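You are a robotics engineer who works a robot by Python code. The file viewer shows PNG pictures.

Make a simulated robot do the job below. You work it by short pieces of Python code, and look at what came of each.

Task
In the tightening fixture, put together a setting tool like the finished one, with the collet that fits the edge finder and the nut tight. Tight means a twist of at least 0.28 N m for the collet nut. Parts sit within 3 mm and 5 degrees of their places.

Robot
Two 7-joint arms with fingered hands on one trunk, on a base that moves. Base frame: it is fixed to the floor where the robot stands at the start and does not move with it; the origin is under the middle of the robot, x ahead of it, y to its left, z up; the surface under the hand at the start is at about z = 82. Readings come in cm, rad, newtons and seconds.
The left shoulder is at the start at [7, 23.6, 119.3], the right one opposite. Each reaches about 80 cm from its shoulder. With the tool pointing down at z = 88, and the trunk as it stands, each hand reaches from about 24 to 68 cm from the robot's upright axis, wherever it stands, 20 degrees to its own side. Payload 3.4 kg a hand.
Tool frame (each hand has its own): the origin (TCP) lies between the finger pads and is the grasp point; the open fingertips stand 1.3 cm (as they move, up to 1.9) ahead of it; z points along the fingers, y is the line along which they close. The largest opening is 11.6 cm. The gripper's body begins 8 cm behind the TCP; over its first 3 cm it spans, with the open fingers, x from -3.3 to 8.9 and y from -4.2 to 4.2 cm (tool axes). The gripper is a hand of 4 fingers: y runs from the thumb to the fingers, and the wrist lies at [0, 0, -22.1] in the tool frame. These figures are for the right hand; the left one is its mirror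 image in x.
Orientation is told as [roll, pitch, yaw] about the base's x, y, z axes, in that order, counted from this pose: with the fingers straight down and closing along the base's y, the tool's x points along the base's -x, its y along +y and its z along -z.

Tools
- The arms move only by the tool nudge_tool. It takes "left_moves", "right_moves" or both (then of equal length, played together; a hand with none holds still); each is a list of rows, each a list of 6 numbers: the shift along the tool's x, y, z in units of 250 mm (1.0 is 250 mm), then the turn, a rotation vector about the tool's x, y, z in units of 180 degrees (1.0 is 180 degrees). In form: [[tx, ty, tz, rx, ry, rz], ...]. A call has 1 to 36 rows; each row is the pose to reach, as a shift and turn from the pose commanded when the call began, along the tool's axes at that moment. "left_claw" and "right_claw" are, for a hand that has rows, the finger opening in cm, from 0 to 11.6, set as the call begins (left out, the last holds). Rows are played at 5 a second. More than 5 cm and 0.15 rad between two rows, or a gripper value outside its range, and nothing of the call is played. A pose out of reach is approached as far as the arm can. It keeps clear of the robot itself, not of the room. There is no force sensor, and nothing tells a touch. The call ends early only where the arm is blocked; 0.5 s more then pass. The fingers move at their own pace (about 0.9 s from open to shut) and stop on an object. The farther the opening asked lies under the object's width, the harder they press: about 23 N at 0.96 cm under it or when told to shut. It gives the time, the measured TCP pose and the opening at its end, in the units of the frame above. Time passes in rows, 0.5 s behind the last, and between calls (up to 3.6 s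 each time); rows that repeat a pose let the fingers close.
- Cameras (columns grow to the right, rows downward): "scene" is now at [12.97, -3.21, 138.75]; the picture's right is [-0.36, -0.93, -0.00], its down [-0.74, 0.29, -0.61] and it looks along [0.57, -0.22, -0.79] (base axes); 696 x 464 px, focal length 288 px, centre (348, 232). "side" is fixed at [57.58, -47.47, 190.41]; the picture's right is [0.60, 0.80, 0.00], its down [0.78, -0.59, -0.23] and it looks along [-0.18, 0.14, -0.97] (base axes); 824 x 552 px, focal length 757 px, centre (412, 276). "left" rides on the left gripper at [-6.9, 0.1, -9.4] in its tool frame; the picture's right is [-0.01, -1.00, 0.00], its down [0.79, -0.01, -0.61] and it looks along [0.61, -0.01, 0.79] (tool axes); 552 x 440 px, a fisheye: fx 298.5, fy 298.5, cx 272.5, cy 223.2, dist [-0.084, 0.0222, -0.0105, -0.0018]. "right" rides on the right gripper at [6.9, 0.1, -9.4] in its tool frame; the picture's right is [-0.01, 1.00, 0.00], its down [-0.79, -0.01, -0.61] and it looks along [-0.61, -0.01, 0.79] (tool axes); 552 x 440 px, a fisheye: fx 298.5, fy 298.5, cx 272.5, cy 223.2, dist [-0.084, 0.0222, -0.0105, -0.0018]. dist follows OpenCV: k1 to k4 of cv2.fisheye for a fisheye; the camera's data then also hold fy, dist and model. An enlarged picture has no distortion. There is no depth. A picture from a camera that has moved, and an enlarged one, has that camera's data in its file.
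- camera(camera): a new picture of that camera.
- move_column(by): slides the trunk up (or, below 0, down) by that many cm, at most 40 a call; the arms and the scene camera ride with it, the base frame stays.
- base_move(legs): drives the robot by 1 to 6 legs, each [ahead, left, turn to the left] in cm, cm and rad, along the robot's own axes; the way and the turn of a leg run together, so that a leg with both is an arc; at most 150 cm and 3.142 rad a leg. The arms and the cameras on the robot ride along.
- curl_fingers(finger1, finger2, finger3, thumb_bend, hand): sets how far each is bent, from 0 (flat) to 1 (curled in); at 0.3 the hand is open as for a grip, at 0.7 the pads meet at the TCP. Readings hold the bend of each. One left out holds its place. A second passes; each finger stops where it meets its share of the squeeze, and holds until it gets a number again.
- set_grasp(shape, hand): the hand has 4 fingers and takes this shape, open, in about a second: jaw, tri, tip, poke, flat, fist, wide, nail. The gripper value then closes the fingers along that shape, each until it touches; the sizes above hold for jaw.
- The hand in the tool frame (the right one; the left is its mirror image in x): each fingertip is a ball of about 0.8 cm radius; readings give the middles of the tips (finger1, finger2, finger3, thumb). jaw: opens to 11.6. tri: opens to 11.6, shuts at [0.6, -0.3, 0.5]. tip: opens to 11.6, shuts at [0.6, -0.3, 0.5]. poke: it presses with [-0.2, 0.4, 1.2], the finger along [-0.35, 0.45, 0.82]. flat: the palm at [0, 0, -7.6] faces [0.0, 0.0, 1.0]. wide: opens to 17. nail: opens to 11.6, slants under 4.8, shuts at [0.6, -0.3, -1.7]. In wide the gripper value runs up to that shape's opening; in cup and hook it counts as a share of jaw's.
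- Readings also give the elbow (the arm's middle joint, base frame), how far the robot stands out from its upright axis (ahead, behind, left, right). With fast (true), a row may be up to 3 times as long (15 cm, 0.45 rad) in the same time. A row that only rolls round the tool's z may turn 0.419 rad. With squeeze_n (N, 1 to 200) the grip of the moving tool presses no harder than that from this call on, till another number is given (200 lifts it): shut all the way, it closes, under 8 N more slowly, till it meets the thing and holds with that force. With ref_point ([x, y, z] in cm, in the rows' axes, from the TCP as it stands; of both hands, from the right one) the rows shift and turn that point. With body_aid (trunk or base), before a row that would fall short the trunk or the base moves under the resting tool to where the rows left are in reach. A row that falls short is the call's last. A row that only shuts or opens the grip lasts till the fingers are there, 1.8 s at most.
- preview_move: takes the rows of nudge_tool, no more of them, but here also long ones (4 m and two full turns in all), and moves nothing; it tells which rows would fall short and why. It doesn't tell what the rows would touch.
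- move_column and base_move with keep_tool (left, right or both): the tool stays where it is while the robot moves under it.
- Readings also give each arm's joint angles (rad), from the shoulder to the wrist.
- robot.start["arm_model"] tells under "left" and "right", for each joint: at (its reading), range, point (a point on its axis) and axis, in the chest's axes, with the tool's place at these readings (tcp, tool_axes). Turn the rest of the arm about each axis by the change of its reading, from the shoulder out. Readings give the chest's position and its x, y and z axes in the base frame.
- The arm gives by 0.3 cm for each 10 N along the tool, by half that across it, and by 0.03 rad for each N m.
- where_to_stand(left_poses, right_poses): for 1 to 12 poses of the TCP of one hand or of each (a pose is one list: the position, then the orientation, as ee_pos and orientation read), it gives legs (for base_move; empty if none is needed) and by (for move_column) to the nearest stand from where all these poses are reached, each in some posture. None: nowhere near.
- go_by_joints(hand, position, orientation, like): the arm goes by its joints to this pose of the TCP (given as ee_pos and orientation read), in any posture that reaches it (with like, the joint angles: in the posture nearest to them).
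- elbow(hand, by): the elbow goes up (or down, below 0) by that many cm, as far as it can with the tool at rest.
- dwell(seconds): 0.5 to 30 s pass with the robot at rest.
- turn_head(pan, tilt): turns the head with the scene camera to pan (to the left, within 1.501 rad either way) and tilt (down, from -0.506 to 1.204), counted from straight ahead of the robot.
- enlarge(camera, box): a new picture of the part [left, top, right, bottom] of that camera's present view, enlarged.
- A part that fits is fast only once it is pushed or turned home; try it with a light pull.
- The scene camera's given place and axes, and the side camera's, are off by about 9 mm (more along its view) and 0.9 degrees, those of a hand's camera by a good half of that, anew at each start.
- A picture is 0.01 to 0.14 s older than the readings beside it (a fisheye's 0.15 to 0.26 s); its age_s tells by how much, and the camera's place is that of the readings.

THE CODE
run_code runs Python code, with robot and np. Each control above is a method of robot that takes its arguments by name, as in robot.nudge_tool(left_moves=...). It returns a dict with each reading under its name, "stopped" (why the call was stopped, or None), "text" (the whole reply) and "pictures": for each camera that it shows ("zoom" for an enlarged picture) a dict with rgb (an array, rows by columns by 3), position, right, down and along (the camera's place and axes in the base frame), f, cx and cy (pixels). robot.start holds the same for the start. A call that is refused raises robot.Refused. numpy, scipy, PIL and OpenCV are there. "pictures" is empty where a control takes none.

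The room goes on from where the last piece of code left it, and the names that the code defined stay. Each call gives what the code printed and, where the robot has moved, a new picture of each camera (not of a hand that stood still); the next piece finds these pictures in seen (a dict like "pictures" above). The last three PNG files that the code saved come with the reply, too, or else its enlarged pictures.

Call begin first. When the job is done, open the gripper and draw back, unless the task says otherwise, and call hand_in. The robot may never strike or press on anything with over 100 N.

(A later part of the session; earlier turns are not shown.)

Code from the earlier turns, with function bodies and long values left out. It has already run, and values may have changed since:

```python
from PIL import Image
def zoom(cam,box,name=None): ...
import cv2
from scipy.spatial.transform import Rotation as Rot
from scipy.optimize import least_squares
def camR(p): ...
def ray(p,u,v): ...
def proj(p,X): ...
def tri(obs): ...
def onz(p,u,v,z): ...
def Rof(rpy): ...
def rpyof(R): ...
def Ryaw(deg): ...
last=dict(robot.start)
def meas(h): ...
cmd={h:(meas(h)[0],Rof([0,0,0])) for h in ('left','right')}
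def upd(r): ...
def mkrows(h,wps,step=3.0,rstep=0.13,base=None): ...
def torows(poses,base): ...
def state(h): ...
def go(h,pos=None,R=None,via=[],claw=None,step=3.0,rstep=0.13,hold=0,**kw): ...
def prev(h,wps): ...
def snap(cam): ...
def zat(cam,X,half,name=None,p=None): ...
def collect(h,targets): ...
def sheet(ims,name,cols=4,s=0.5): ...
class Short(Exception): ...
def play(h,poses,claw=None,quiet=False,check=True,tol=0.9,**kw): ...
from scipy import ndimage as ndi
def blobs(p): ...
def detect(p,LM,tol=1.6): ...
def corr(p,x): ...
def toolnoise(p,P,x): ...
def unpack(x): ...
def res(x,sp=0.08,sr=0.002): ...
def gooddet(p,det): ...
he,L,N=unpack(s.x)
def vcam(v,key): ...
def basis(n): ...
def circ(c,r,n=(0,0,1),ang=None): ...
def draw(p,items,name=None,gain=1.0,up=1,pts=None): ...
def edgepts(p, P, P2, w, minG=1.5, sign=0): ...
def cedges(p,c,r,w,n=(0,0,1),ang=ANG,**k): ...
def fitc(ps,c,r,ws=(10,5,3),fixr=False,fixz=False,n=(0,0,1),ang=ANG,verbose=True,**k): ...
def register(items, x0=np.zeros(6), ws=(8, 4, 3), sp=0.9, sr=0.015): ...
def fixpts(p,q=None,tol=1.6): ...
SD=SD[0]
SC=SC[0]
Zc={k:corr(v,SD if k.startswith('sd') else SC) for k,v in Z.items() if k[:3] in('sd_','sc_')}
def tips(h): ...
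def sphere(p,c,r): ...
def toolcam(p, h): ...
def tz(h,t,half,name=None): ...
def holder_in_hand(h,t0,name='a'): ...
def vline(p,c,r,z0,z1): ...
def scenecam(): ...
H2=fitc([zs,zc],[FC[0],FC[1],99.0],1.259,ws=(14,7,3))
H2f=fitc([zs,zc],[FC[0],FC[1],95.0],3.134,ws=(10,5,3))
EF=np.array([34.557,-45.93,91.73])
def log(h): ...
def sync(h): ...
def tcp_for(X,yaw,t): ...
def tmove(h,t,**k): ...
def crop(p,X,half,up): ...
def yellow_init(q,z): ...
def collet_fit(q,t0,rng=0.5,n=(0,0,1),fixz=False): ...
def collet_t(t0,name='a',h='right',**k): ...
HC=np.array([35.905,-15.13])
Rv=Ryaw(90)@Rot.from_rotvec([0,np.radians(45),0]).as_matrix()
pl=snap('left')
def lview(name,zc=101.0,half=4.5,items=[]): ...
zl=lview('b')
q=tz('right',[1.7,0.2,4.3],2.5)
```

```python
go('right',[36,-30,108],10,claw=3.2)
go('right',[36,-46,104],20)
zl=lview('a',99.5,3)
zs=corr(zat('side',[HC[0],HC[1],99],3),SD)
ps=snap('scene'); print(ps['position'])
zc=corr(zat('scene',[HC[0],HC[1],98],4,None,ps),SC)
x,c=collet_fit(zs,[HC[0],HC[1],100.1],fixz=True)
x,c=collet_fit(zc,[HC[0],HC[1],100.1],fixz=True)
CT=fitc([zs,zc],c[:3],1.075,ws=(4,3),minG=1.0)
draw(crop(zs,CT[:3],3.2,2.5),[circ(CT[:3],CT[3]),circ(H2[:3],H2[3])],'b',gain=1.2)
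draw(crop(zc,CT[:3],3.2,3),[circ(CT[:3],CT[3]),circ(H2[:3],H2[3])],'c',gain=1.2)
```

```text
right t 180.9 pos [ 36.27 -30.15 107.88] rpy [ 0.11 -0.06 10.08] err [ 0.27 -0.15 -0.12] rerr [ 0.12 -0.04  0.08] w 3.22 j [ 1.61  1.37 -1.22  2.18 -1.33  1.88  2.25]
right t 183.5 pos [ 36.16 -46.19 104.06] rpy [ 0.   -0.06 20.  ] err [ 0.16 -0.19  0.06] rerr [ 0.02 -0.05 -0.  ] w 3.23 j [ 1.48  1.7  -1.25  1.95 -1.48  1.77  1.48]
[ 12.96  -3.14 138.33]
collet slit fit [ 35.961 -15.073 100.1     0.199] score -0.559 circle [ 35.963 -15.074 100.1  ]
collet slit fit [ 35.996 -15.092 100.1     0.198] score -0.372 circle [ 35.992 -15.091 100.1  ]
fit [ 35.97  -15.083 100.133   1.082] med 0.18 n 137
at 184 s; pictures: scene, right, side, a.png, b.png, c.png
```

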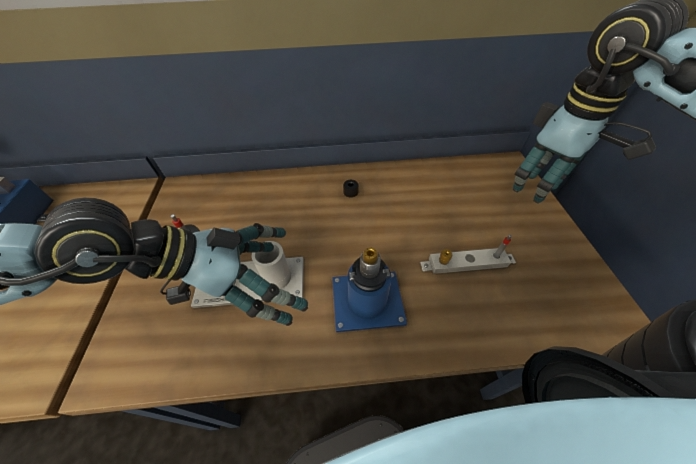

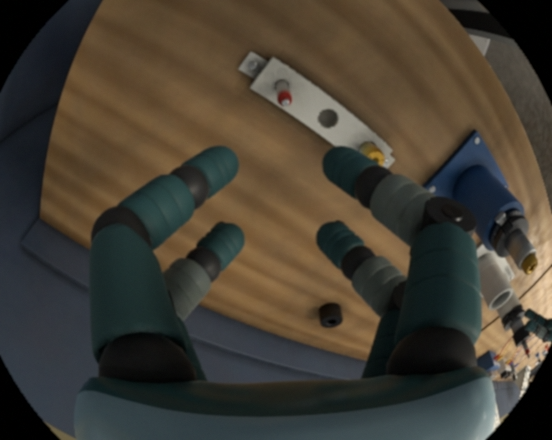

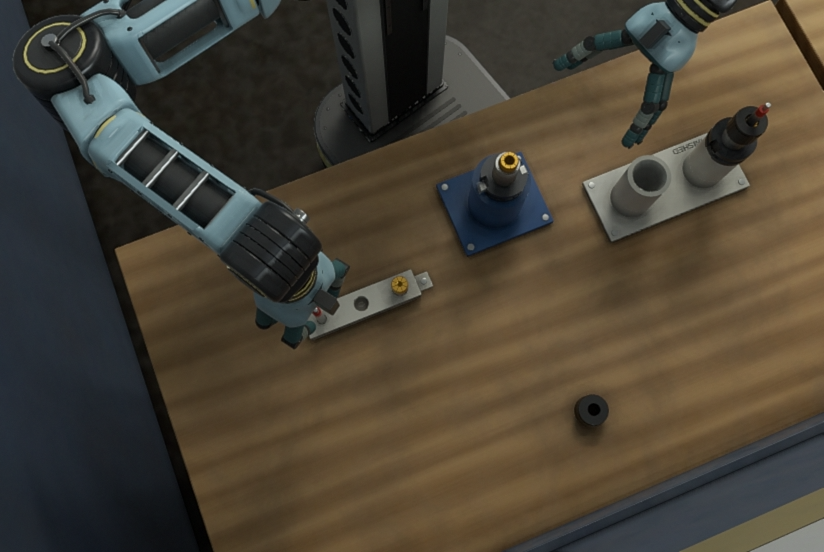

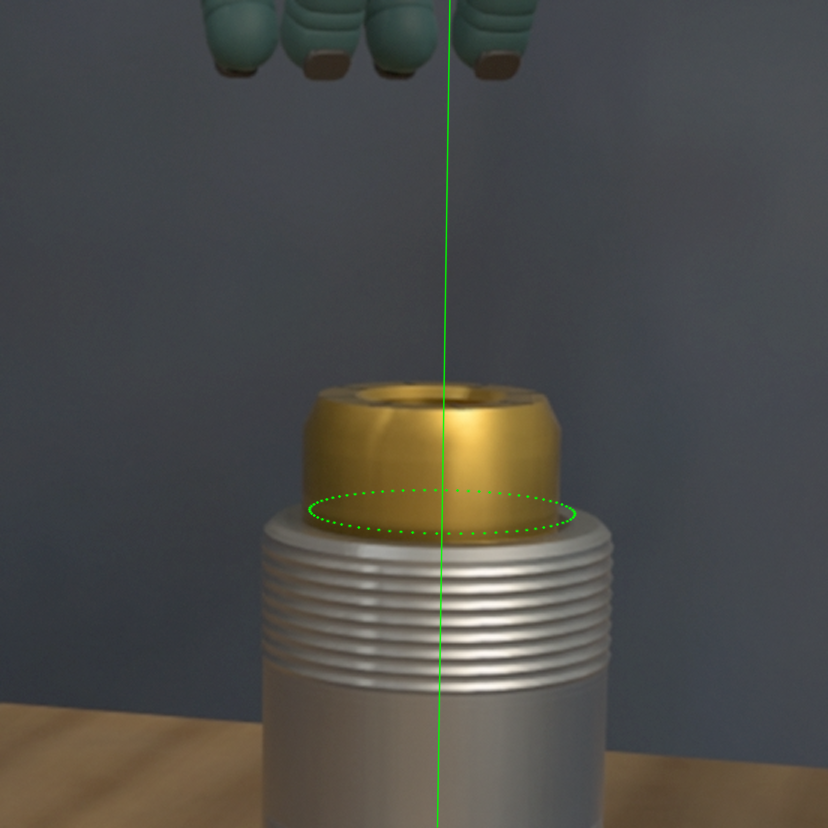

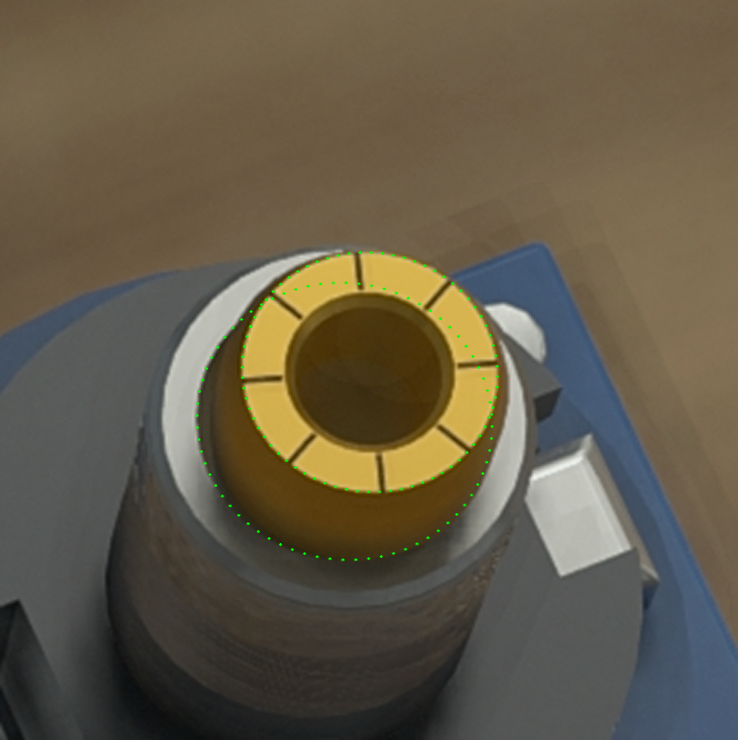

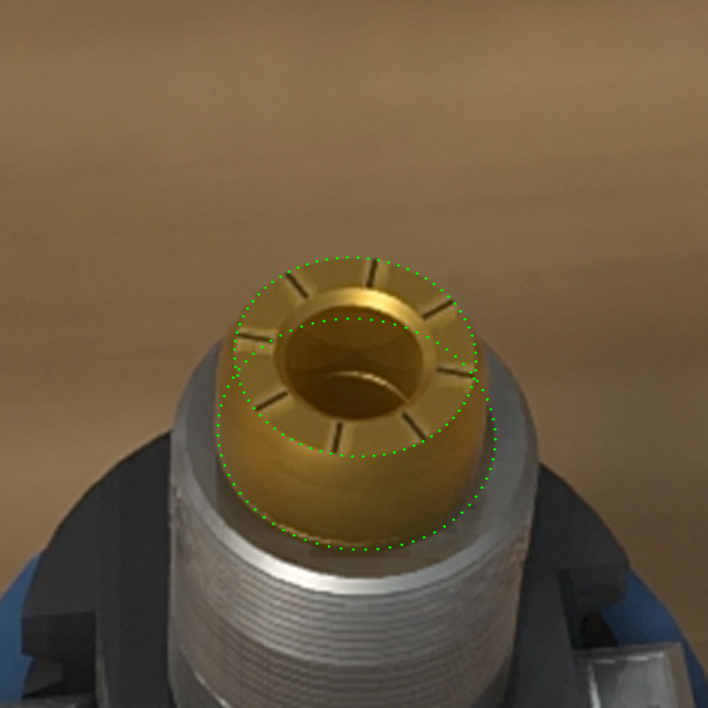

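```python
YE=15
go('right',tcp_for([34.557,-45.93,94.5],YE,[1.9,0.18,0.5]),YE,step=2,hold=3); log('right')
q=tz('right',[1.9,0.18,4.5],2.5)
a=fitc([q],[1.9,0.18,4.3],0.62,ws=(14,8,4),fixr=True)
draw(q,[circ(a[:3],a[3])],'a',gain=1.3,up=1.5)
zl=corr(zat('left',[34.5,-45.9,88],5),he['left']); draw(zl,[],'b',gain=1.3,up=1.5)
zc=corr(zat('scene',[34.5,-45.9,88],5),SC); draw(zc,[],'c',gain=1.3,up=1.5)
```

```text
right t 185.2 pos [ 36.52 -45.78  94.96] rpy [ 0.06 -0.11 15.24] err [ 0.081 -0.168 -0.04 ] rerr [ 0.09 -0.1   0.24] w 3.23 j [ 1.34  1.71 -1.39  1.98 -1.57  1.5   1.58]
fit [1.692 0.441 5.108 0.62 ] med 0.22 n 64
at 185 s; pictures: scene, right, side, a.png, b.png, c.png
```

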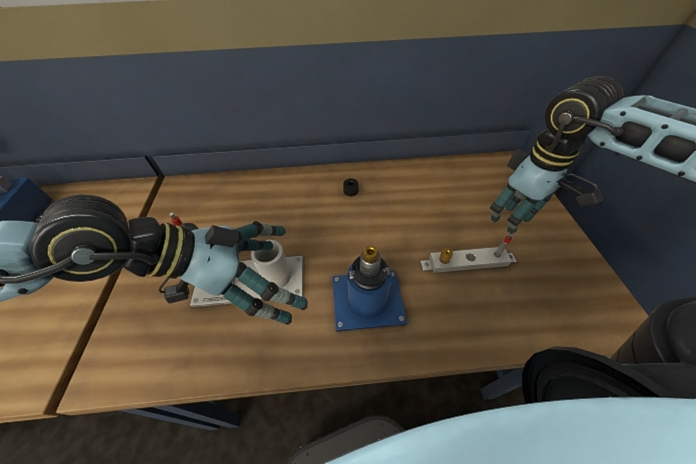

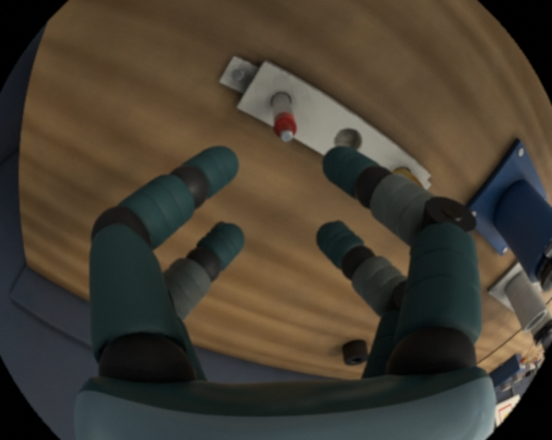

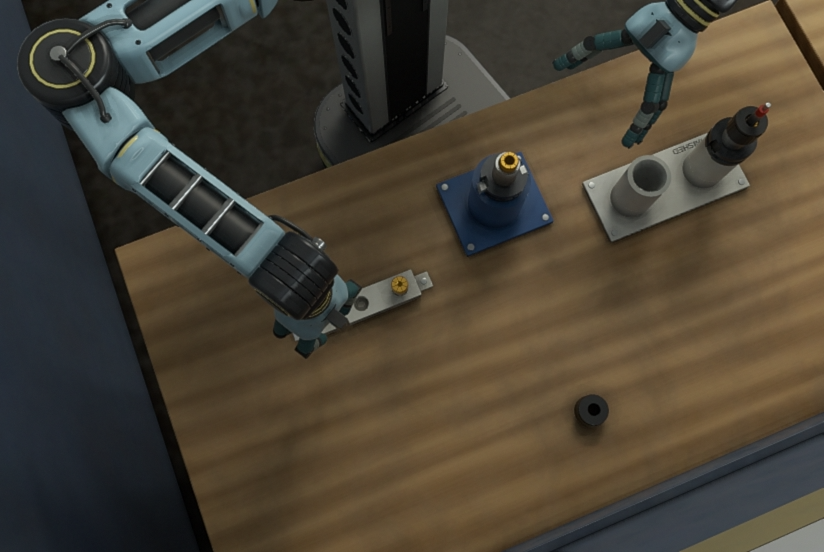

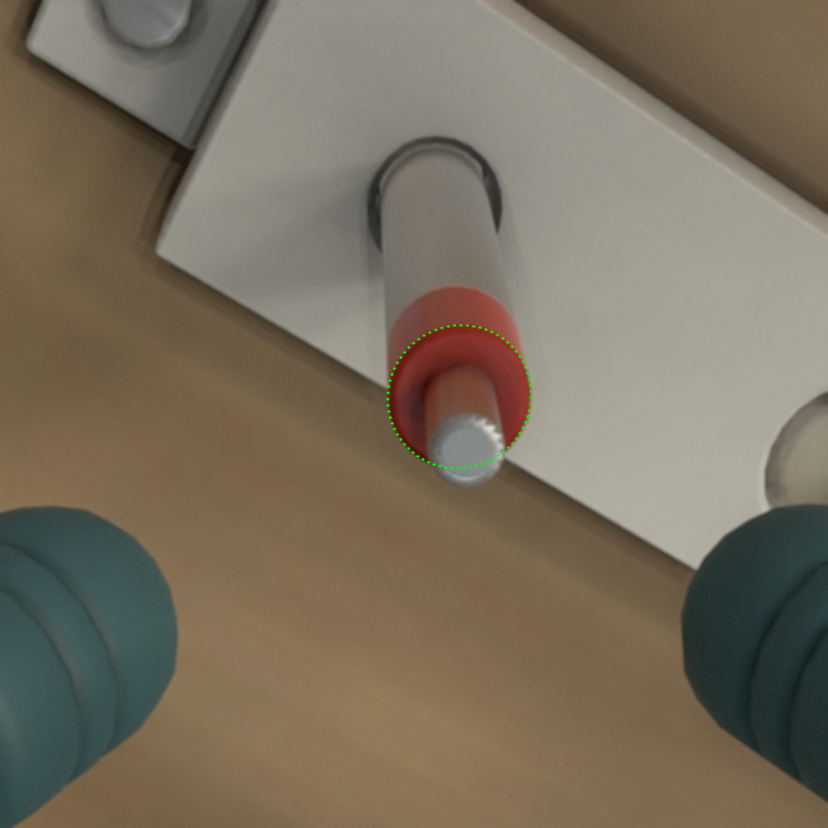

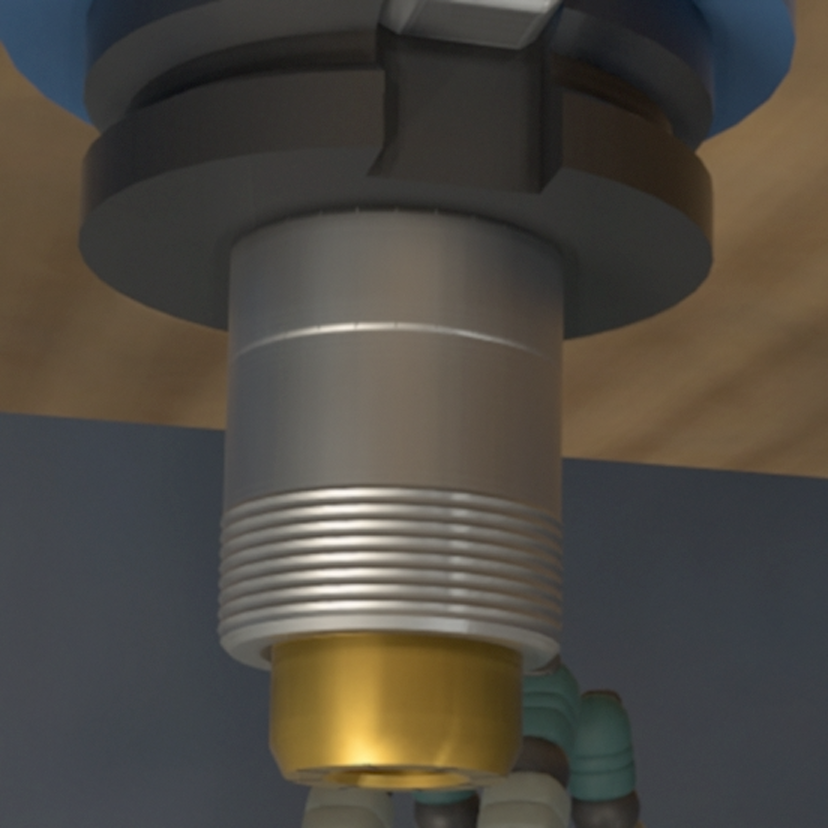

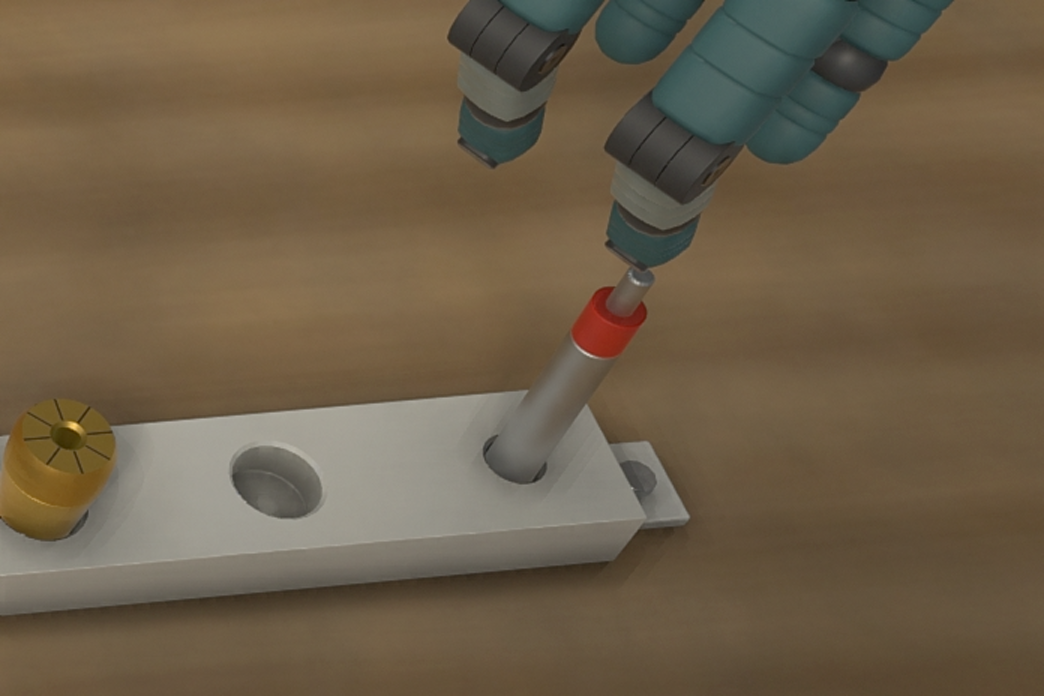

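```python
def redmask(p):
    im=p['rgb'].astype(float); return (im[...,0]-im[...,1])/(im[...,0]+im[...,1]+20)
def red_edges(p,thr=0.27):
    m=ndi.gaussian_filter(redmask(p),0.8); up=4
    M=(cv2.resize(m,None,fx=up,fy=up,interpolation=cv2.INTER_CUBIC)>thr).astype(np.uint8)
    cs,_=cv2.findContours(M,cv2.RETR_EXTERNAL,cv2.CHAIN_APPROX_NONE); c=max(cs,key=cv2.contourArea)
    return (c[::4,0,:]+0.5)/up
def cyl_sil(p,c,n,r,h):
    # outline (convex hull) of a cylinder with top centre c, axis n (pointing to the bottom), length h
    n=np.array(n,float)/np.linalg.norm(n); P=np.r_[circ(c,r,n),circ(np.array(c)+h*n,r,n)]
    return proj(p,P)
def hull_res(uv,e):
    from scipy.spatial import ConvexHull
    eq=ConvexHull(uv).equations; return (e@eq[:,:2].T+eq[:,2]).max(1)
ps_=[crop(Zc['sc_rack'],EF,2.5,2),crop(Zc['sd_rack'],EF,2.5,2)]
E=[red_edges(p,0.3) for p in ps_]
def f(x): return np.concatenate([hull_res(cyl_sil(p,x[:3],[0,0,-1],x[3],x[4]),e) for p,e in zip(ps_,E)])
s=least_squares(f,[34.56,-45.93,90.6,0.62,1.1],loss='cauchy',f_scale=1); print(s.x,np.median(abs(s.fun))); RB=s.x
sheet([draw(p,[circ(RB[:3],RB[3]),circ(RB[:3]-[0,0,RB[4]],RB[3])],pts=e*2/2,gain=1.2,up=2) for p,e in zip(ps_,E)],'a',cols=2,s=1)
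e=red_edges(q,0.3)
P,R=meas('right'); zt=(R.T@(RB[:3]-P)); print('expected',zt)
s=least_squares(lambda x:hull_res(cyl_sil(q,x,[0,0,1],RB[3],RB[4]),e),zt,loss='cauchy'); print(s.x)
s=least_squares(lambda x:hull_res(cyl_sil(q,[x[0],x[1],zt[2]],[0,0,1],x[2],RB[4]),e),[1.9,0.4,0.6],loss='cauchy'); print(s.x)
```

```text
[ 34.529 -45.929  90.362   0.574   0.915] 3.241798470735919
expected [1.969 0.375 4.594]
[2.033 0.388 4.128]
[1.861 0.413 0.589]
at 185 s; pictures: a.png
```

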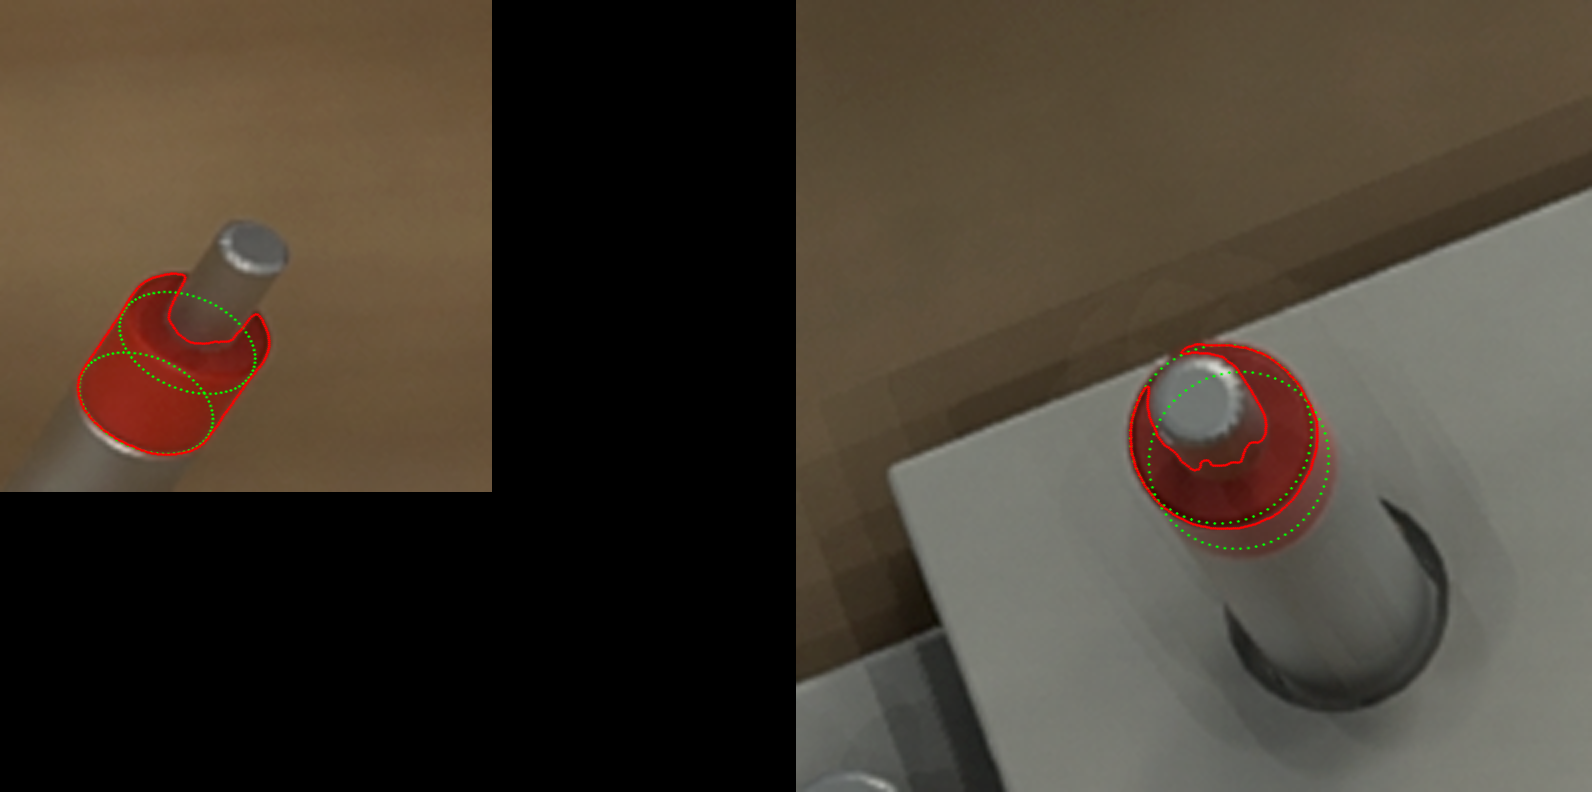

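```python
def band_t(t0,name='a',h='right',r=0.59,extra=[],fixz=True):
    q=tz(h,t0,2.2); m=ndi.gaussian_filter(redmask(q),1.0)>0.33
    lab,n=ndi.label(m); k=1+np.argmax(ndi.sum(m,lab,range(1,n+1))); ys,xs=np.nonzero(lab==k)
    # start from the widest row of the red blob
    rows=np.unique(ys); wd=np.array([xs[ys==y].max()-xs[ys==y].min() for y in rows]); y0=rows[wd>=wd.max()-2].mean(); x0=(xs.min()+xs.max())/2
    X=onz(q,x0,y0+3,t0[2])
    a=fitc([q],X,r,ws=(12,7,4),fixz=fixz,fixr=not fixz)
    draw(q,[circ(a[:3],a[3])]+[e(q) for e in extra],name,gain=1.3,up=1.5); return a,q
tmove('right',[0,0.2,0],quiet=True)
go('right',np.r_[cmd['right'][0][:2],90.0],step=1.0,hold=4,claw=3.0); log('right')
zt=meas('right')[0][2]-90.7
sp=[lambda q,sy=sy:sphere(q,np.array([1.9,sy*2.3,0.5]),0.7) for sy in(1,-1)]
a,q=band_t([1.9,0.2,zt],extra=sp)
```

```text
right t 187.6 pos [ 36.64 -45.58  90.11] rpy [ 0.06  0.   15.24] err [ 0.253 -0.161  0.11 ] rerr [0.06 0.01 0.24] w 2.99 j [ 1.25  1.68 -1.46  1.96 -1.62  1.36  1.59]
fit [ 2.178  0.2   -0.59   0.588] med 0.3 n 63
at 188 s; pictures: scene, right, side, a.png
```

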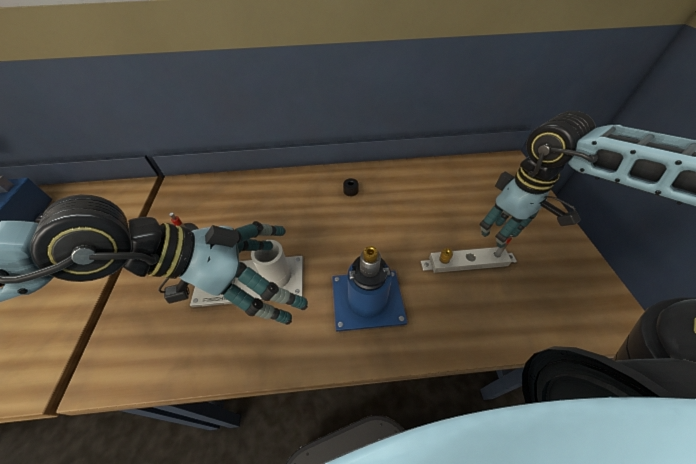

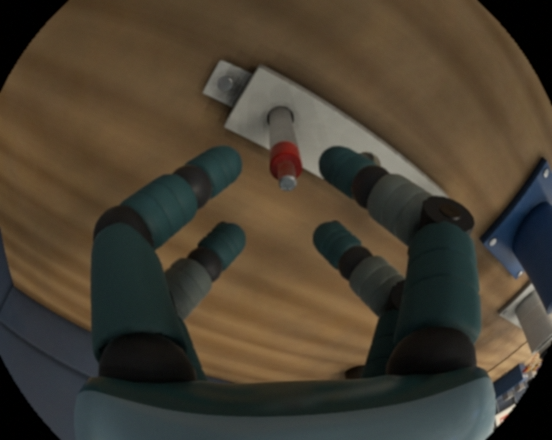

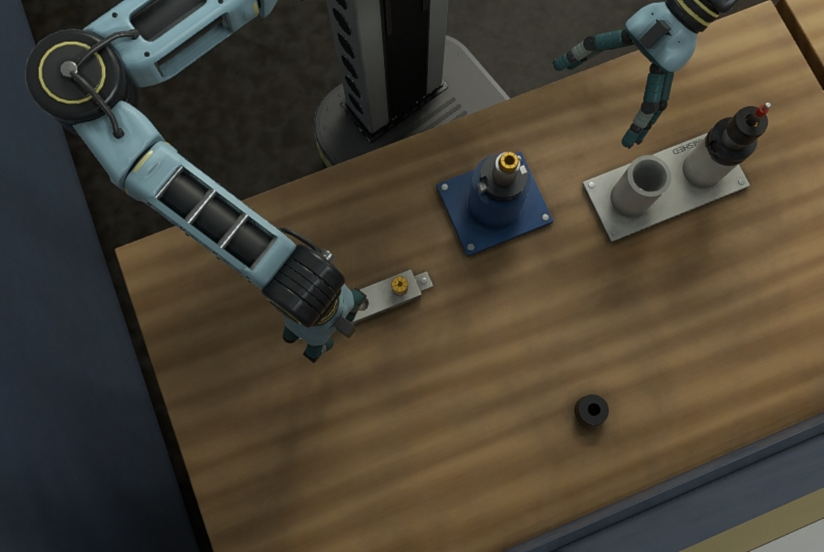

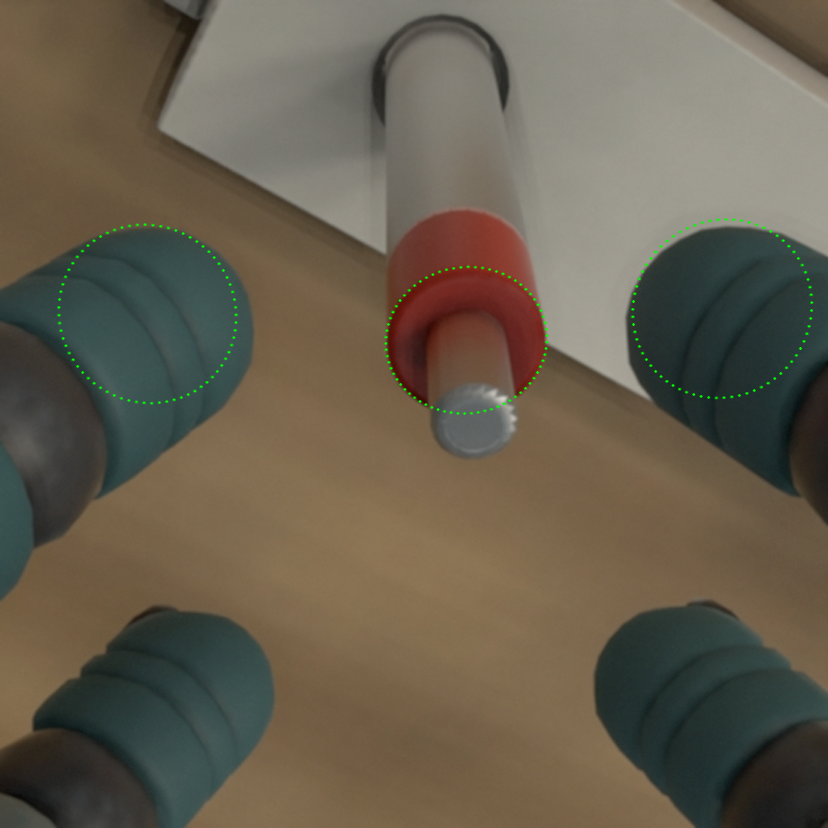

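```python
tmove('right',[0.25,0.02,0],hold=4,claw=2.2)
sp=[lambda q,sy=sy:sphere(q,np.array([1.9,sy*1.9,0.5]),0.7) for sy in(1,-1)]
a,q=band_t([1.9,0.2,-0.62],extra=sp)
```

```text
right t 188.7 pos [ 36.34 -45.73  90.18] rpy [ 0.06 -0.11 15.24] err [ 0.2   -0.266  0.18 ] rerr [ 0.09 -0.1   0.24] w 2.14 j [ 1.25  1.69 -1.46  1.96 -1.62  1.36  1.59]
fit [ 1.907 -0.034 -0.62   0.588] med 0.5 n 68
at 189 s; pictures: scene, right, side, a.png
```

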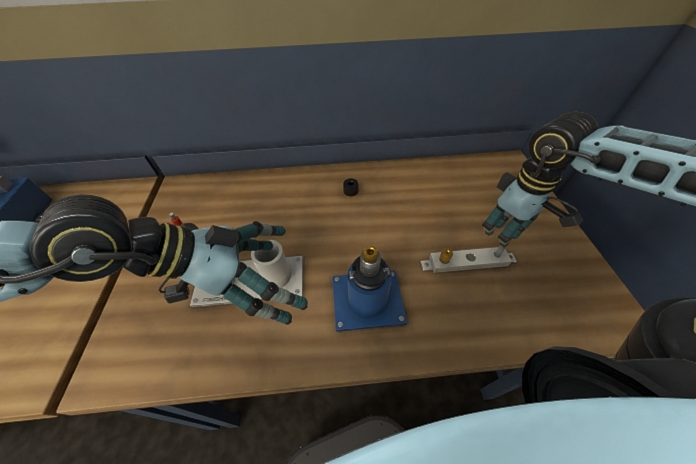

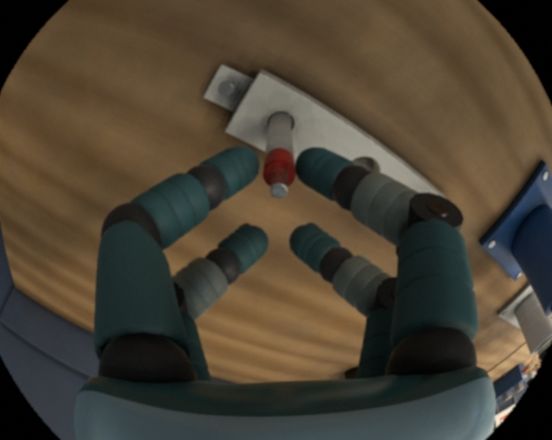

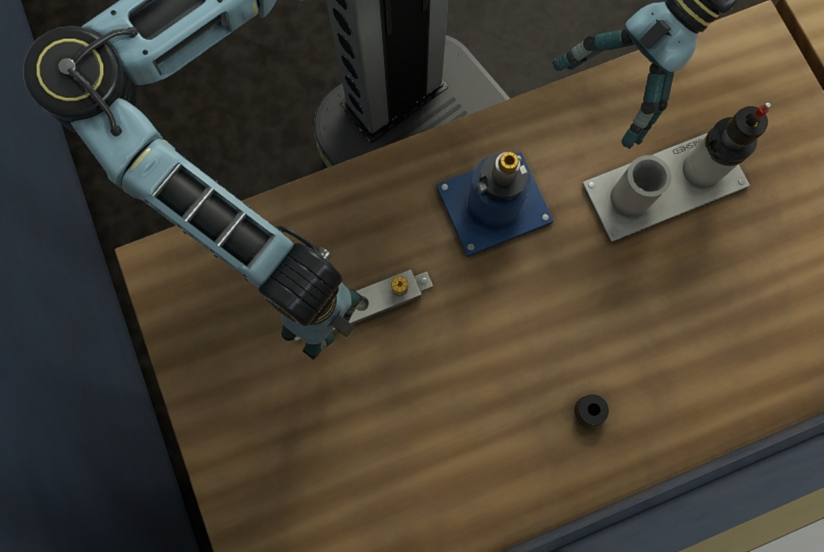

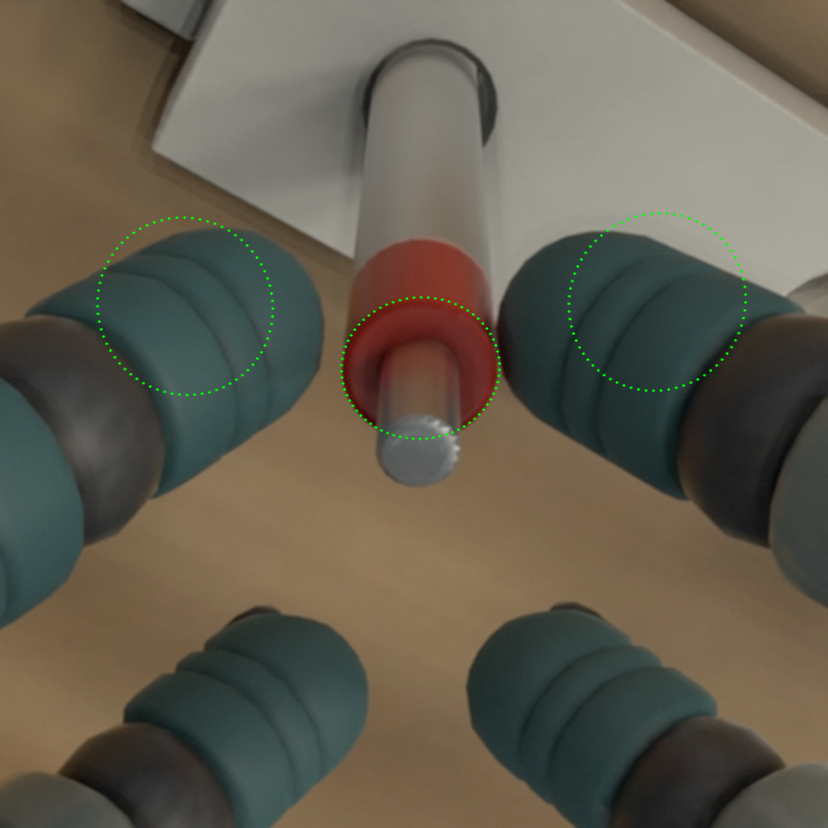

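```python
print(tips('right'),last['right_bend'])
r=upd(robot.dwell(seconds=0.5)); state('right'); print(tips('right'),last['right_bend'])
a,q=band_t([1.9,0.2,-0.62],extra=sp)
```

```text
[[ 1.97  1.63  0.36]
 [-1.89  1.6   0.4 ]
 [-1.91 -1.7   0.4 ]
 [ 1.9  -1.77  0.37]] [0.64, 0.64, 0.64, 0.62]
right t 189.2 pos [ 36.34 -45.74  90.18] rpy [ 0.06 -0.11 15.24] err [ 0.2   -0.276  0.18 ] rerr [ 0.09 -0.1   0.24] w 2.17 j [ 1.25  1.69 -1.46  1.96 -1.62  1.36  1.59]
[[ 1.82  1.76  0.5 ]
 [-1.83  1.88  0.49]
 [-1.92 -1.86  0.37]
 [ 1.91 -1.89  0.41]] [0.63, 0.63, 0.63, 0.62]
fit [ 1.889  0.245 -0.62   0.585] med 0.35 n 68
at 189 s; pictures: scene, side, a.png
```

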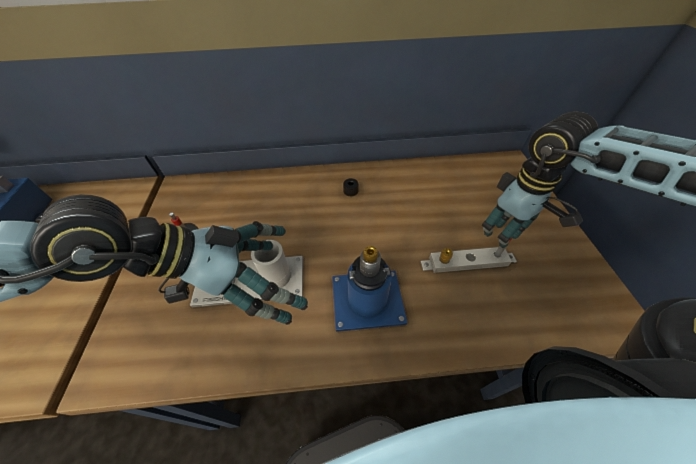

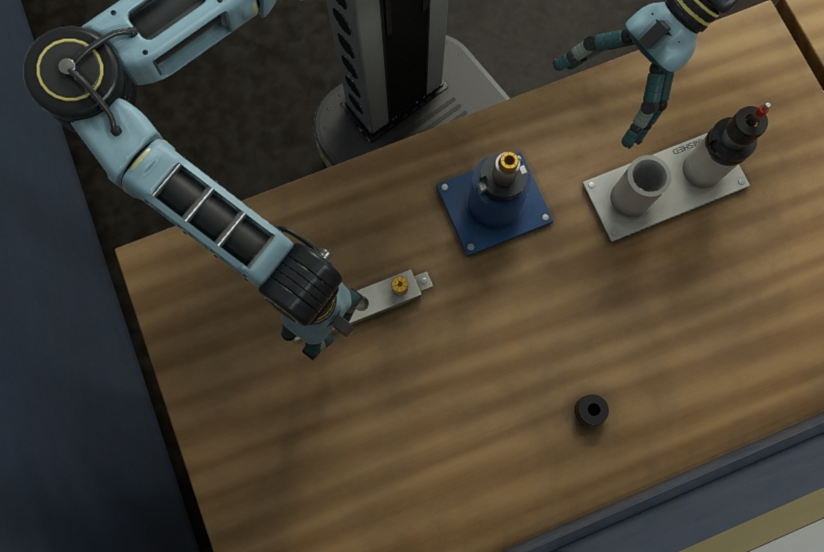

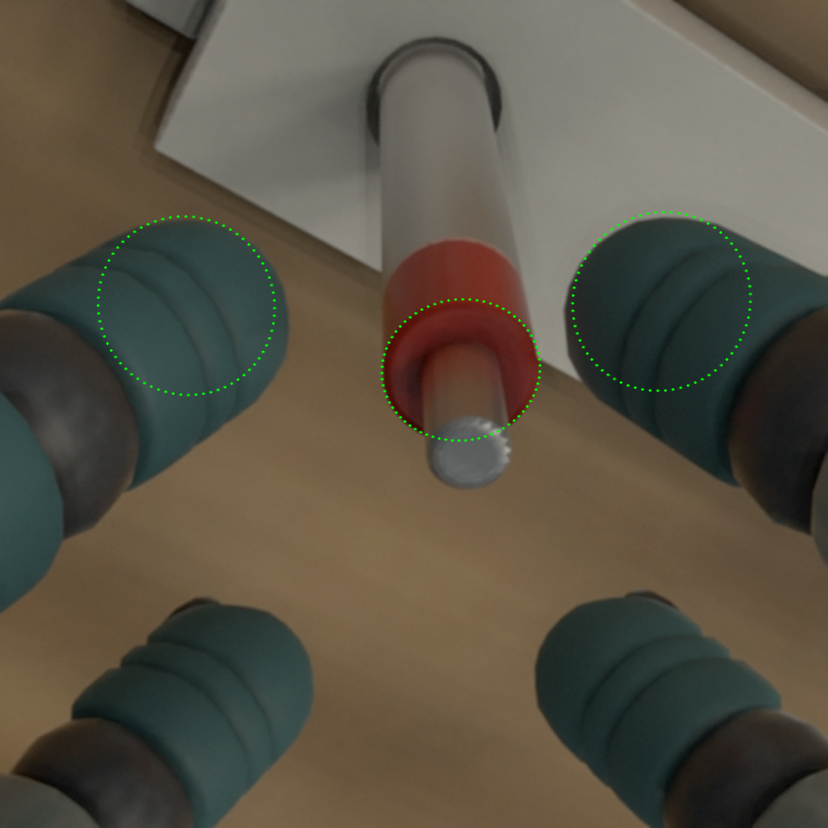

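```python
go('right',claw=0,hold=7,squeeze_n=7.5); print(tips('right'))
a,q=band_t([1.9,0.2,-0.6],'a')
tmove('right',[0,0,-0.8],step=0.3,hold=2); print(tips('right'))
a,q=band_t([1.9,0.2,-0.6],'b')
```

```text
right t 191.6 pos [ 36.35 -45.74  90.16] rpy [ 0.06 -0.11 15.24] err [ 0.21  -0.276  0.16 ] rerr [ 0.09 -0.1   0.24] w 0.54 j [ 1.25  1.69 -1.46  1.96 -1.62  1.36  1.59]
[[ 1.87  1.08  0.37]
 [-1.87  0.39  0.4 ]
 [-1.92 -0.69  0.41]
 [ 1.85 -1.19  0.37]]
fit [ 1.775 -0.007 -0.6    0.584] med 0.53 n 63
right t 192.8 pos [ 36.15 -45.75  90.99] rpy [ 0.06 -0.11 15.24] err [ 0.01  -0.286  0.19 ] rerr [ 0.09 -0.1   0.24] w 0.55 j [ 1.25  1.7  -1.45  1.97 -1.61  1.38  1.59]
[[ 1.87  1.08  0.37]
 [-1.87  0.39  0.4 ]
 [-1.92 -0.69  0.41]
 [ 1.85 -1.19  0.37]]
fit [ 1.781 -0.003 -0.6    0.587] med 0.68 n 61
at 193 s; pictures: scene, right, side, a.png, b.png
```

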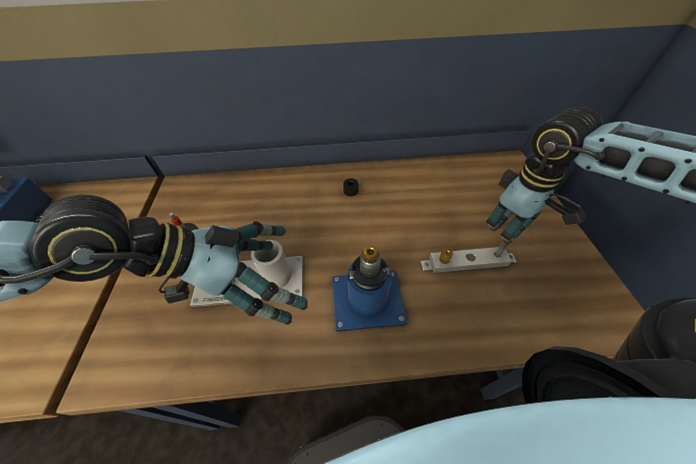

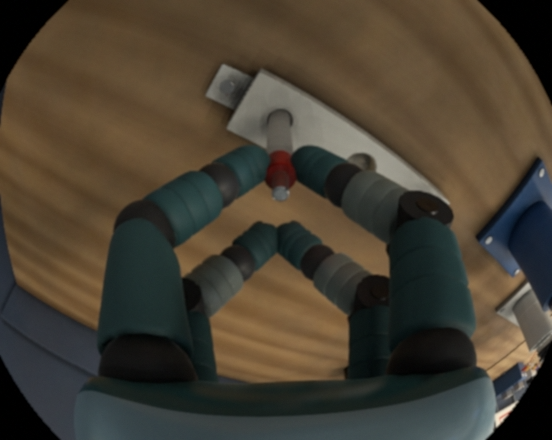

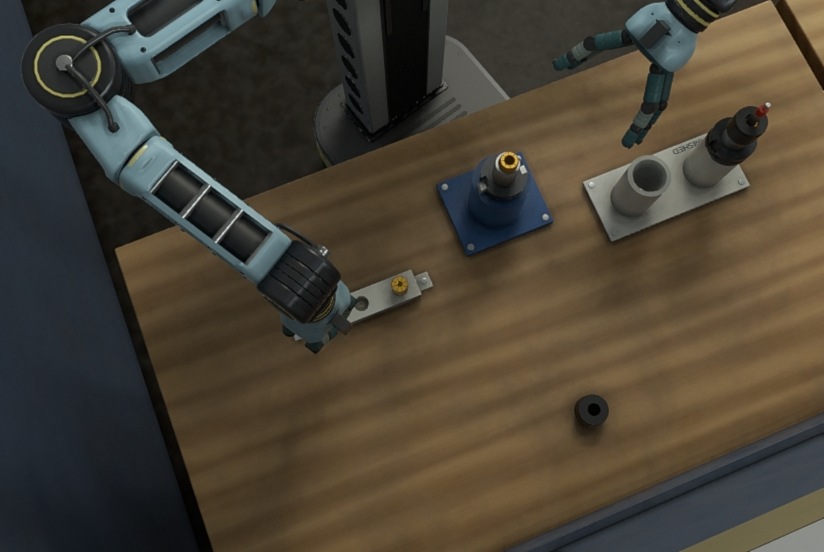

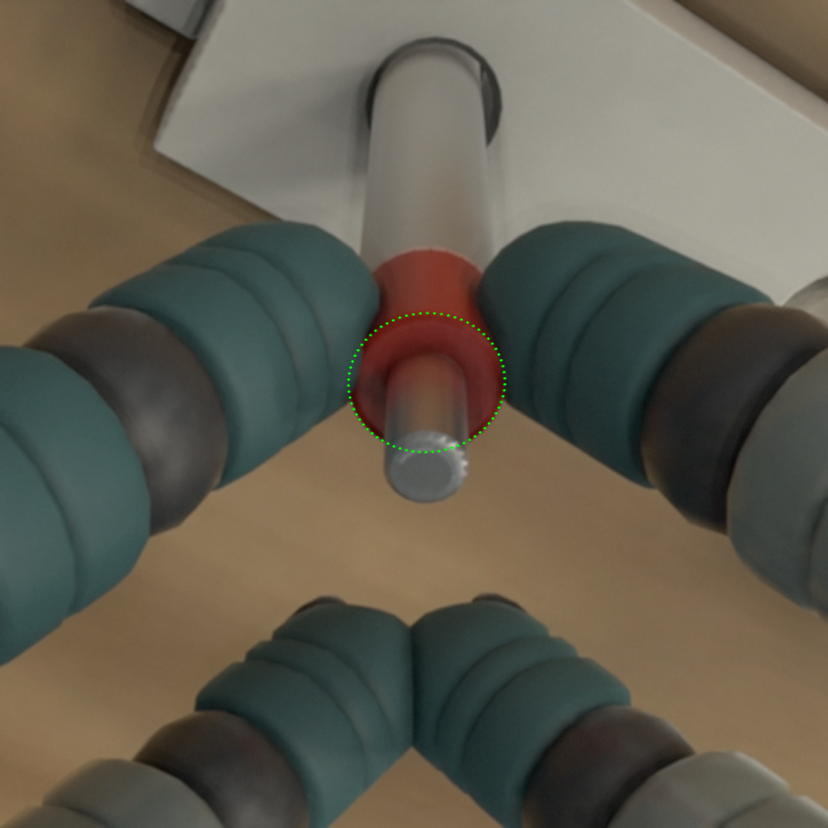

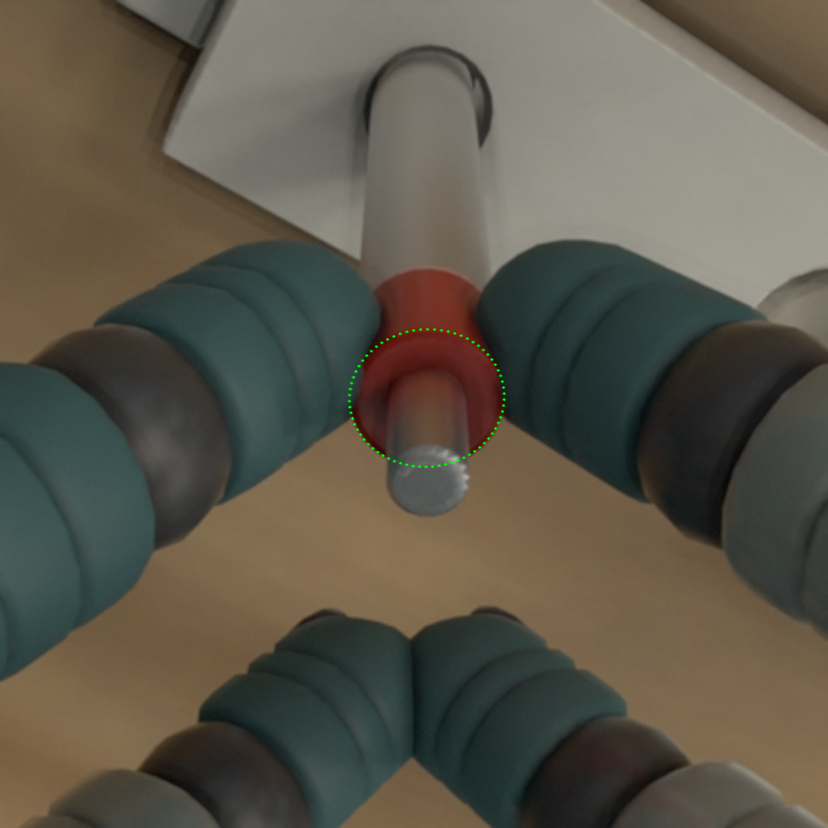

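```python
tmove('right',[0,0,0.8],step=0.3,hold=2)
go('right',claw=2.4,hold=7)
a,q=band_t([1.9,0.2,-0.6],'a')
tmove('right',[a[0]-2.02,a[1]-0.0,0],hold=4)
a,q=band_t([1.9,0.2,-0.6],'b')
```

```text
right t 193.9 pos [ 36.18 -45.75  90.23] rpy [ 0.06 -0.11 15.24] err [ 0.04  -0.286  0.23 ] rerr [ 0.09 -0.1   0.24] w 0.52 j [ 1.24  1.69 -1.46  1.97 -1.62  1.36  1.59]
right t 196.5 pos [ 36.17 -45.75  90.26] rpy [ 0.06 -0.11 15.24] err [ 0.03  -0.286  0.26 ] rerr [ 0.09 -0.1   0.24] w 2.36 j [ 1.24  1.69 -1.46  1.97 -1.62  1.36  1.59]
fit [ 1.886  0.146 -0.6    0.584] med 0.37 n 67
right t 197.6 pos [ 36.27 -45.38  90.12] rpy [ 0.06 -0.11 15.24] err [ 0.038 -0.092  0.12 ] rerr [ 0.09 -0.1   0.24] w 2.36 j [ 1.24  1.68 -1.46  1.97 -1.62  1.35  1.6 ]
fit [ 2.002 -0.041 -0.6    0.592] med 0.27 n 65
at 198 s; pictures: scene, right, side, a.png, b.png
```

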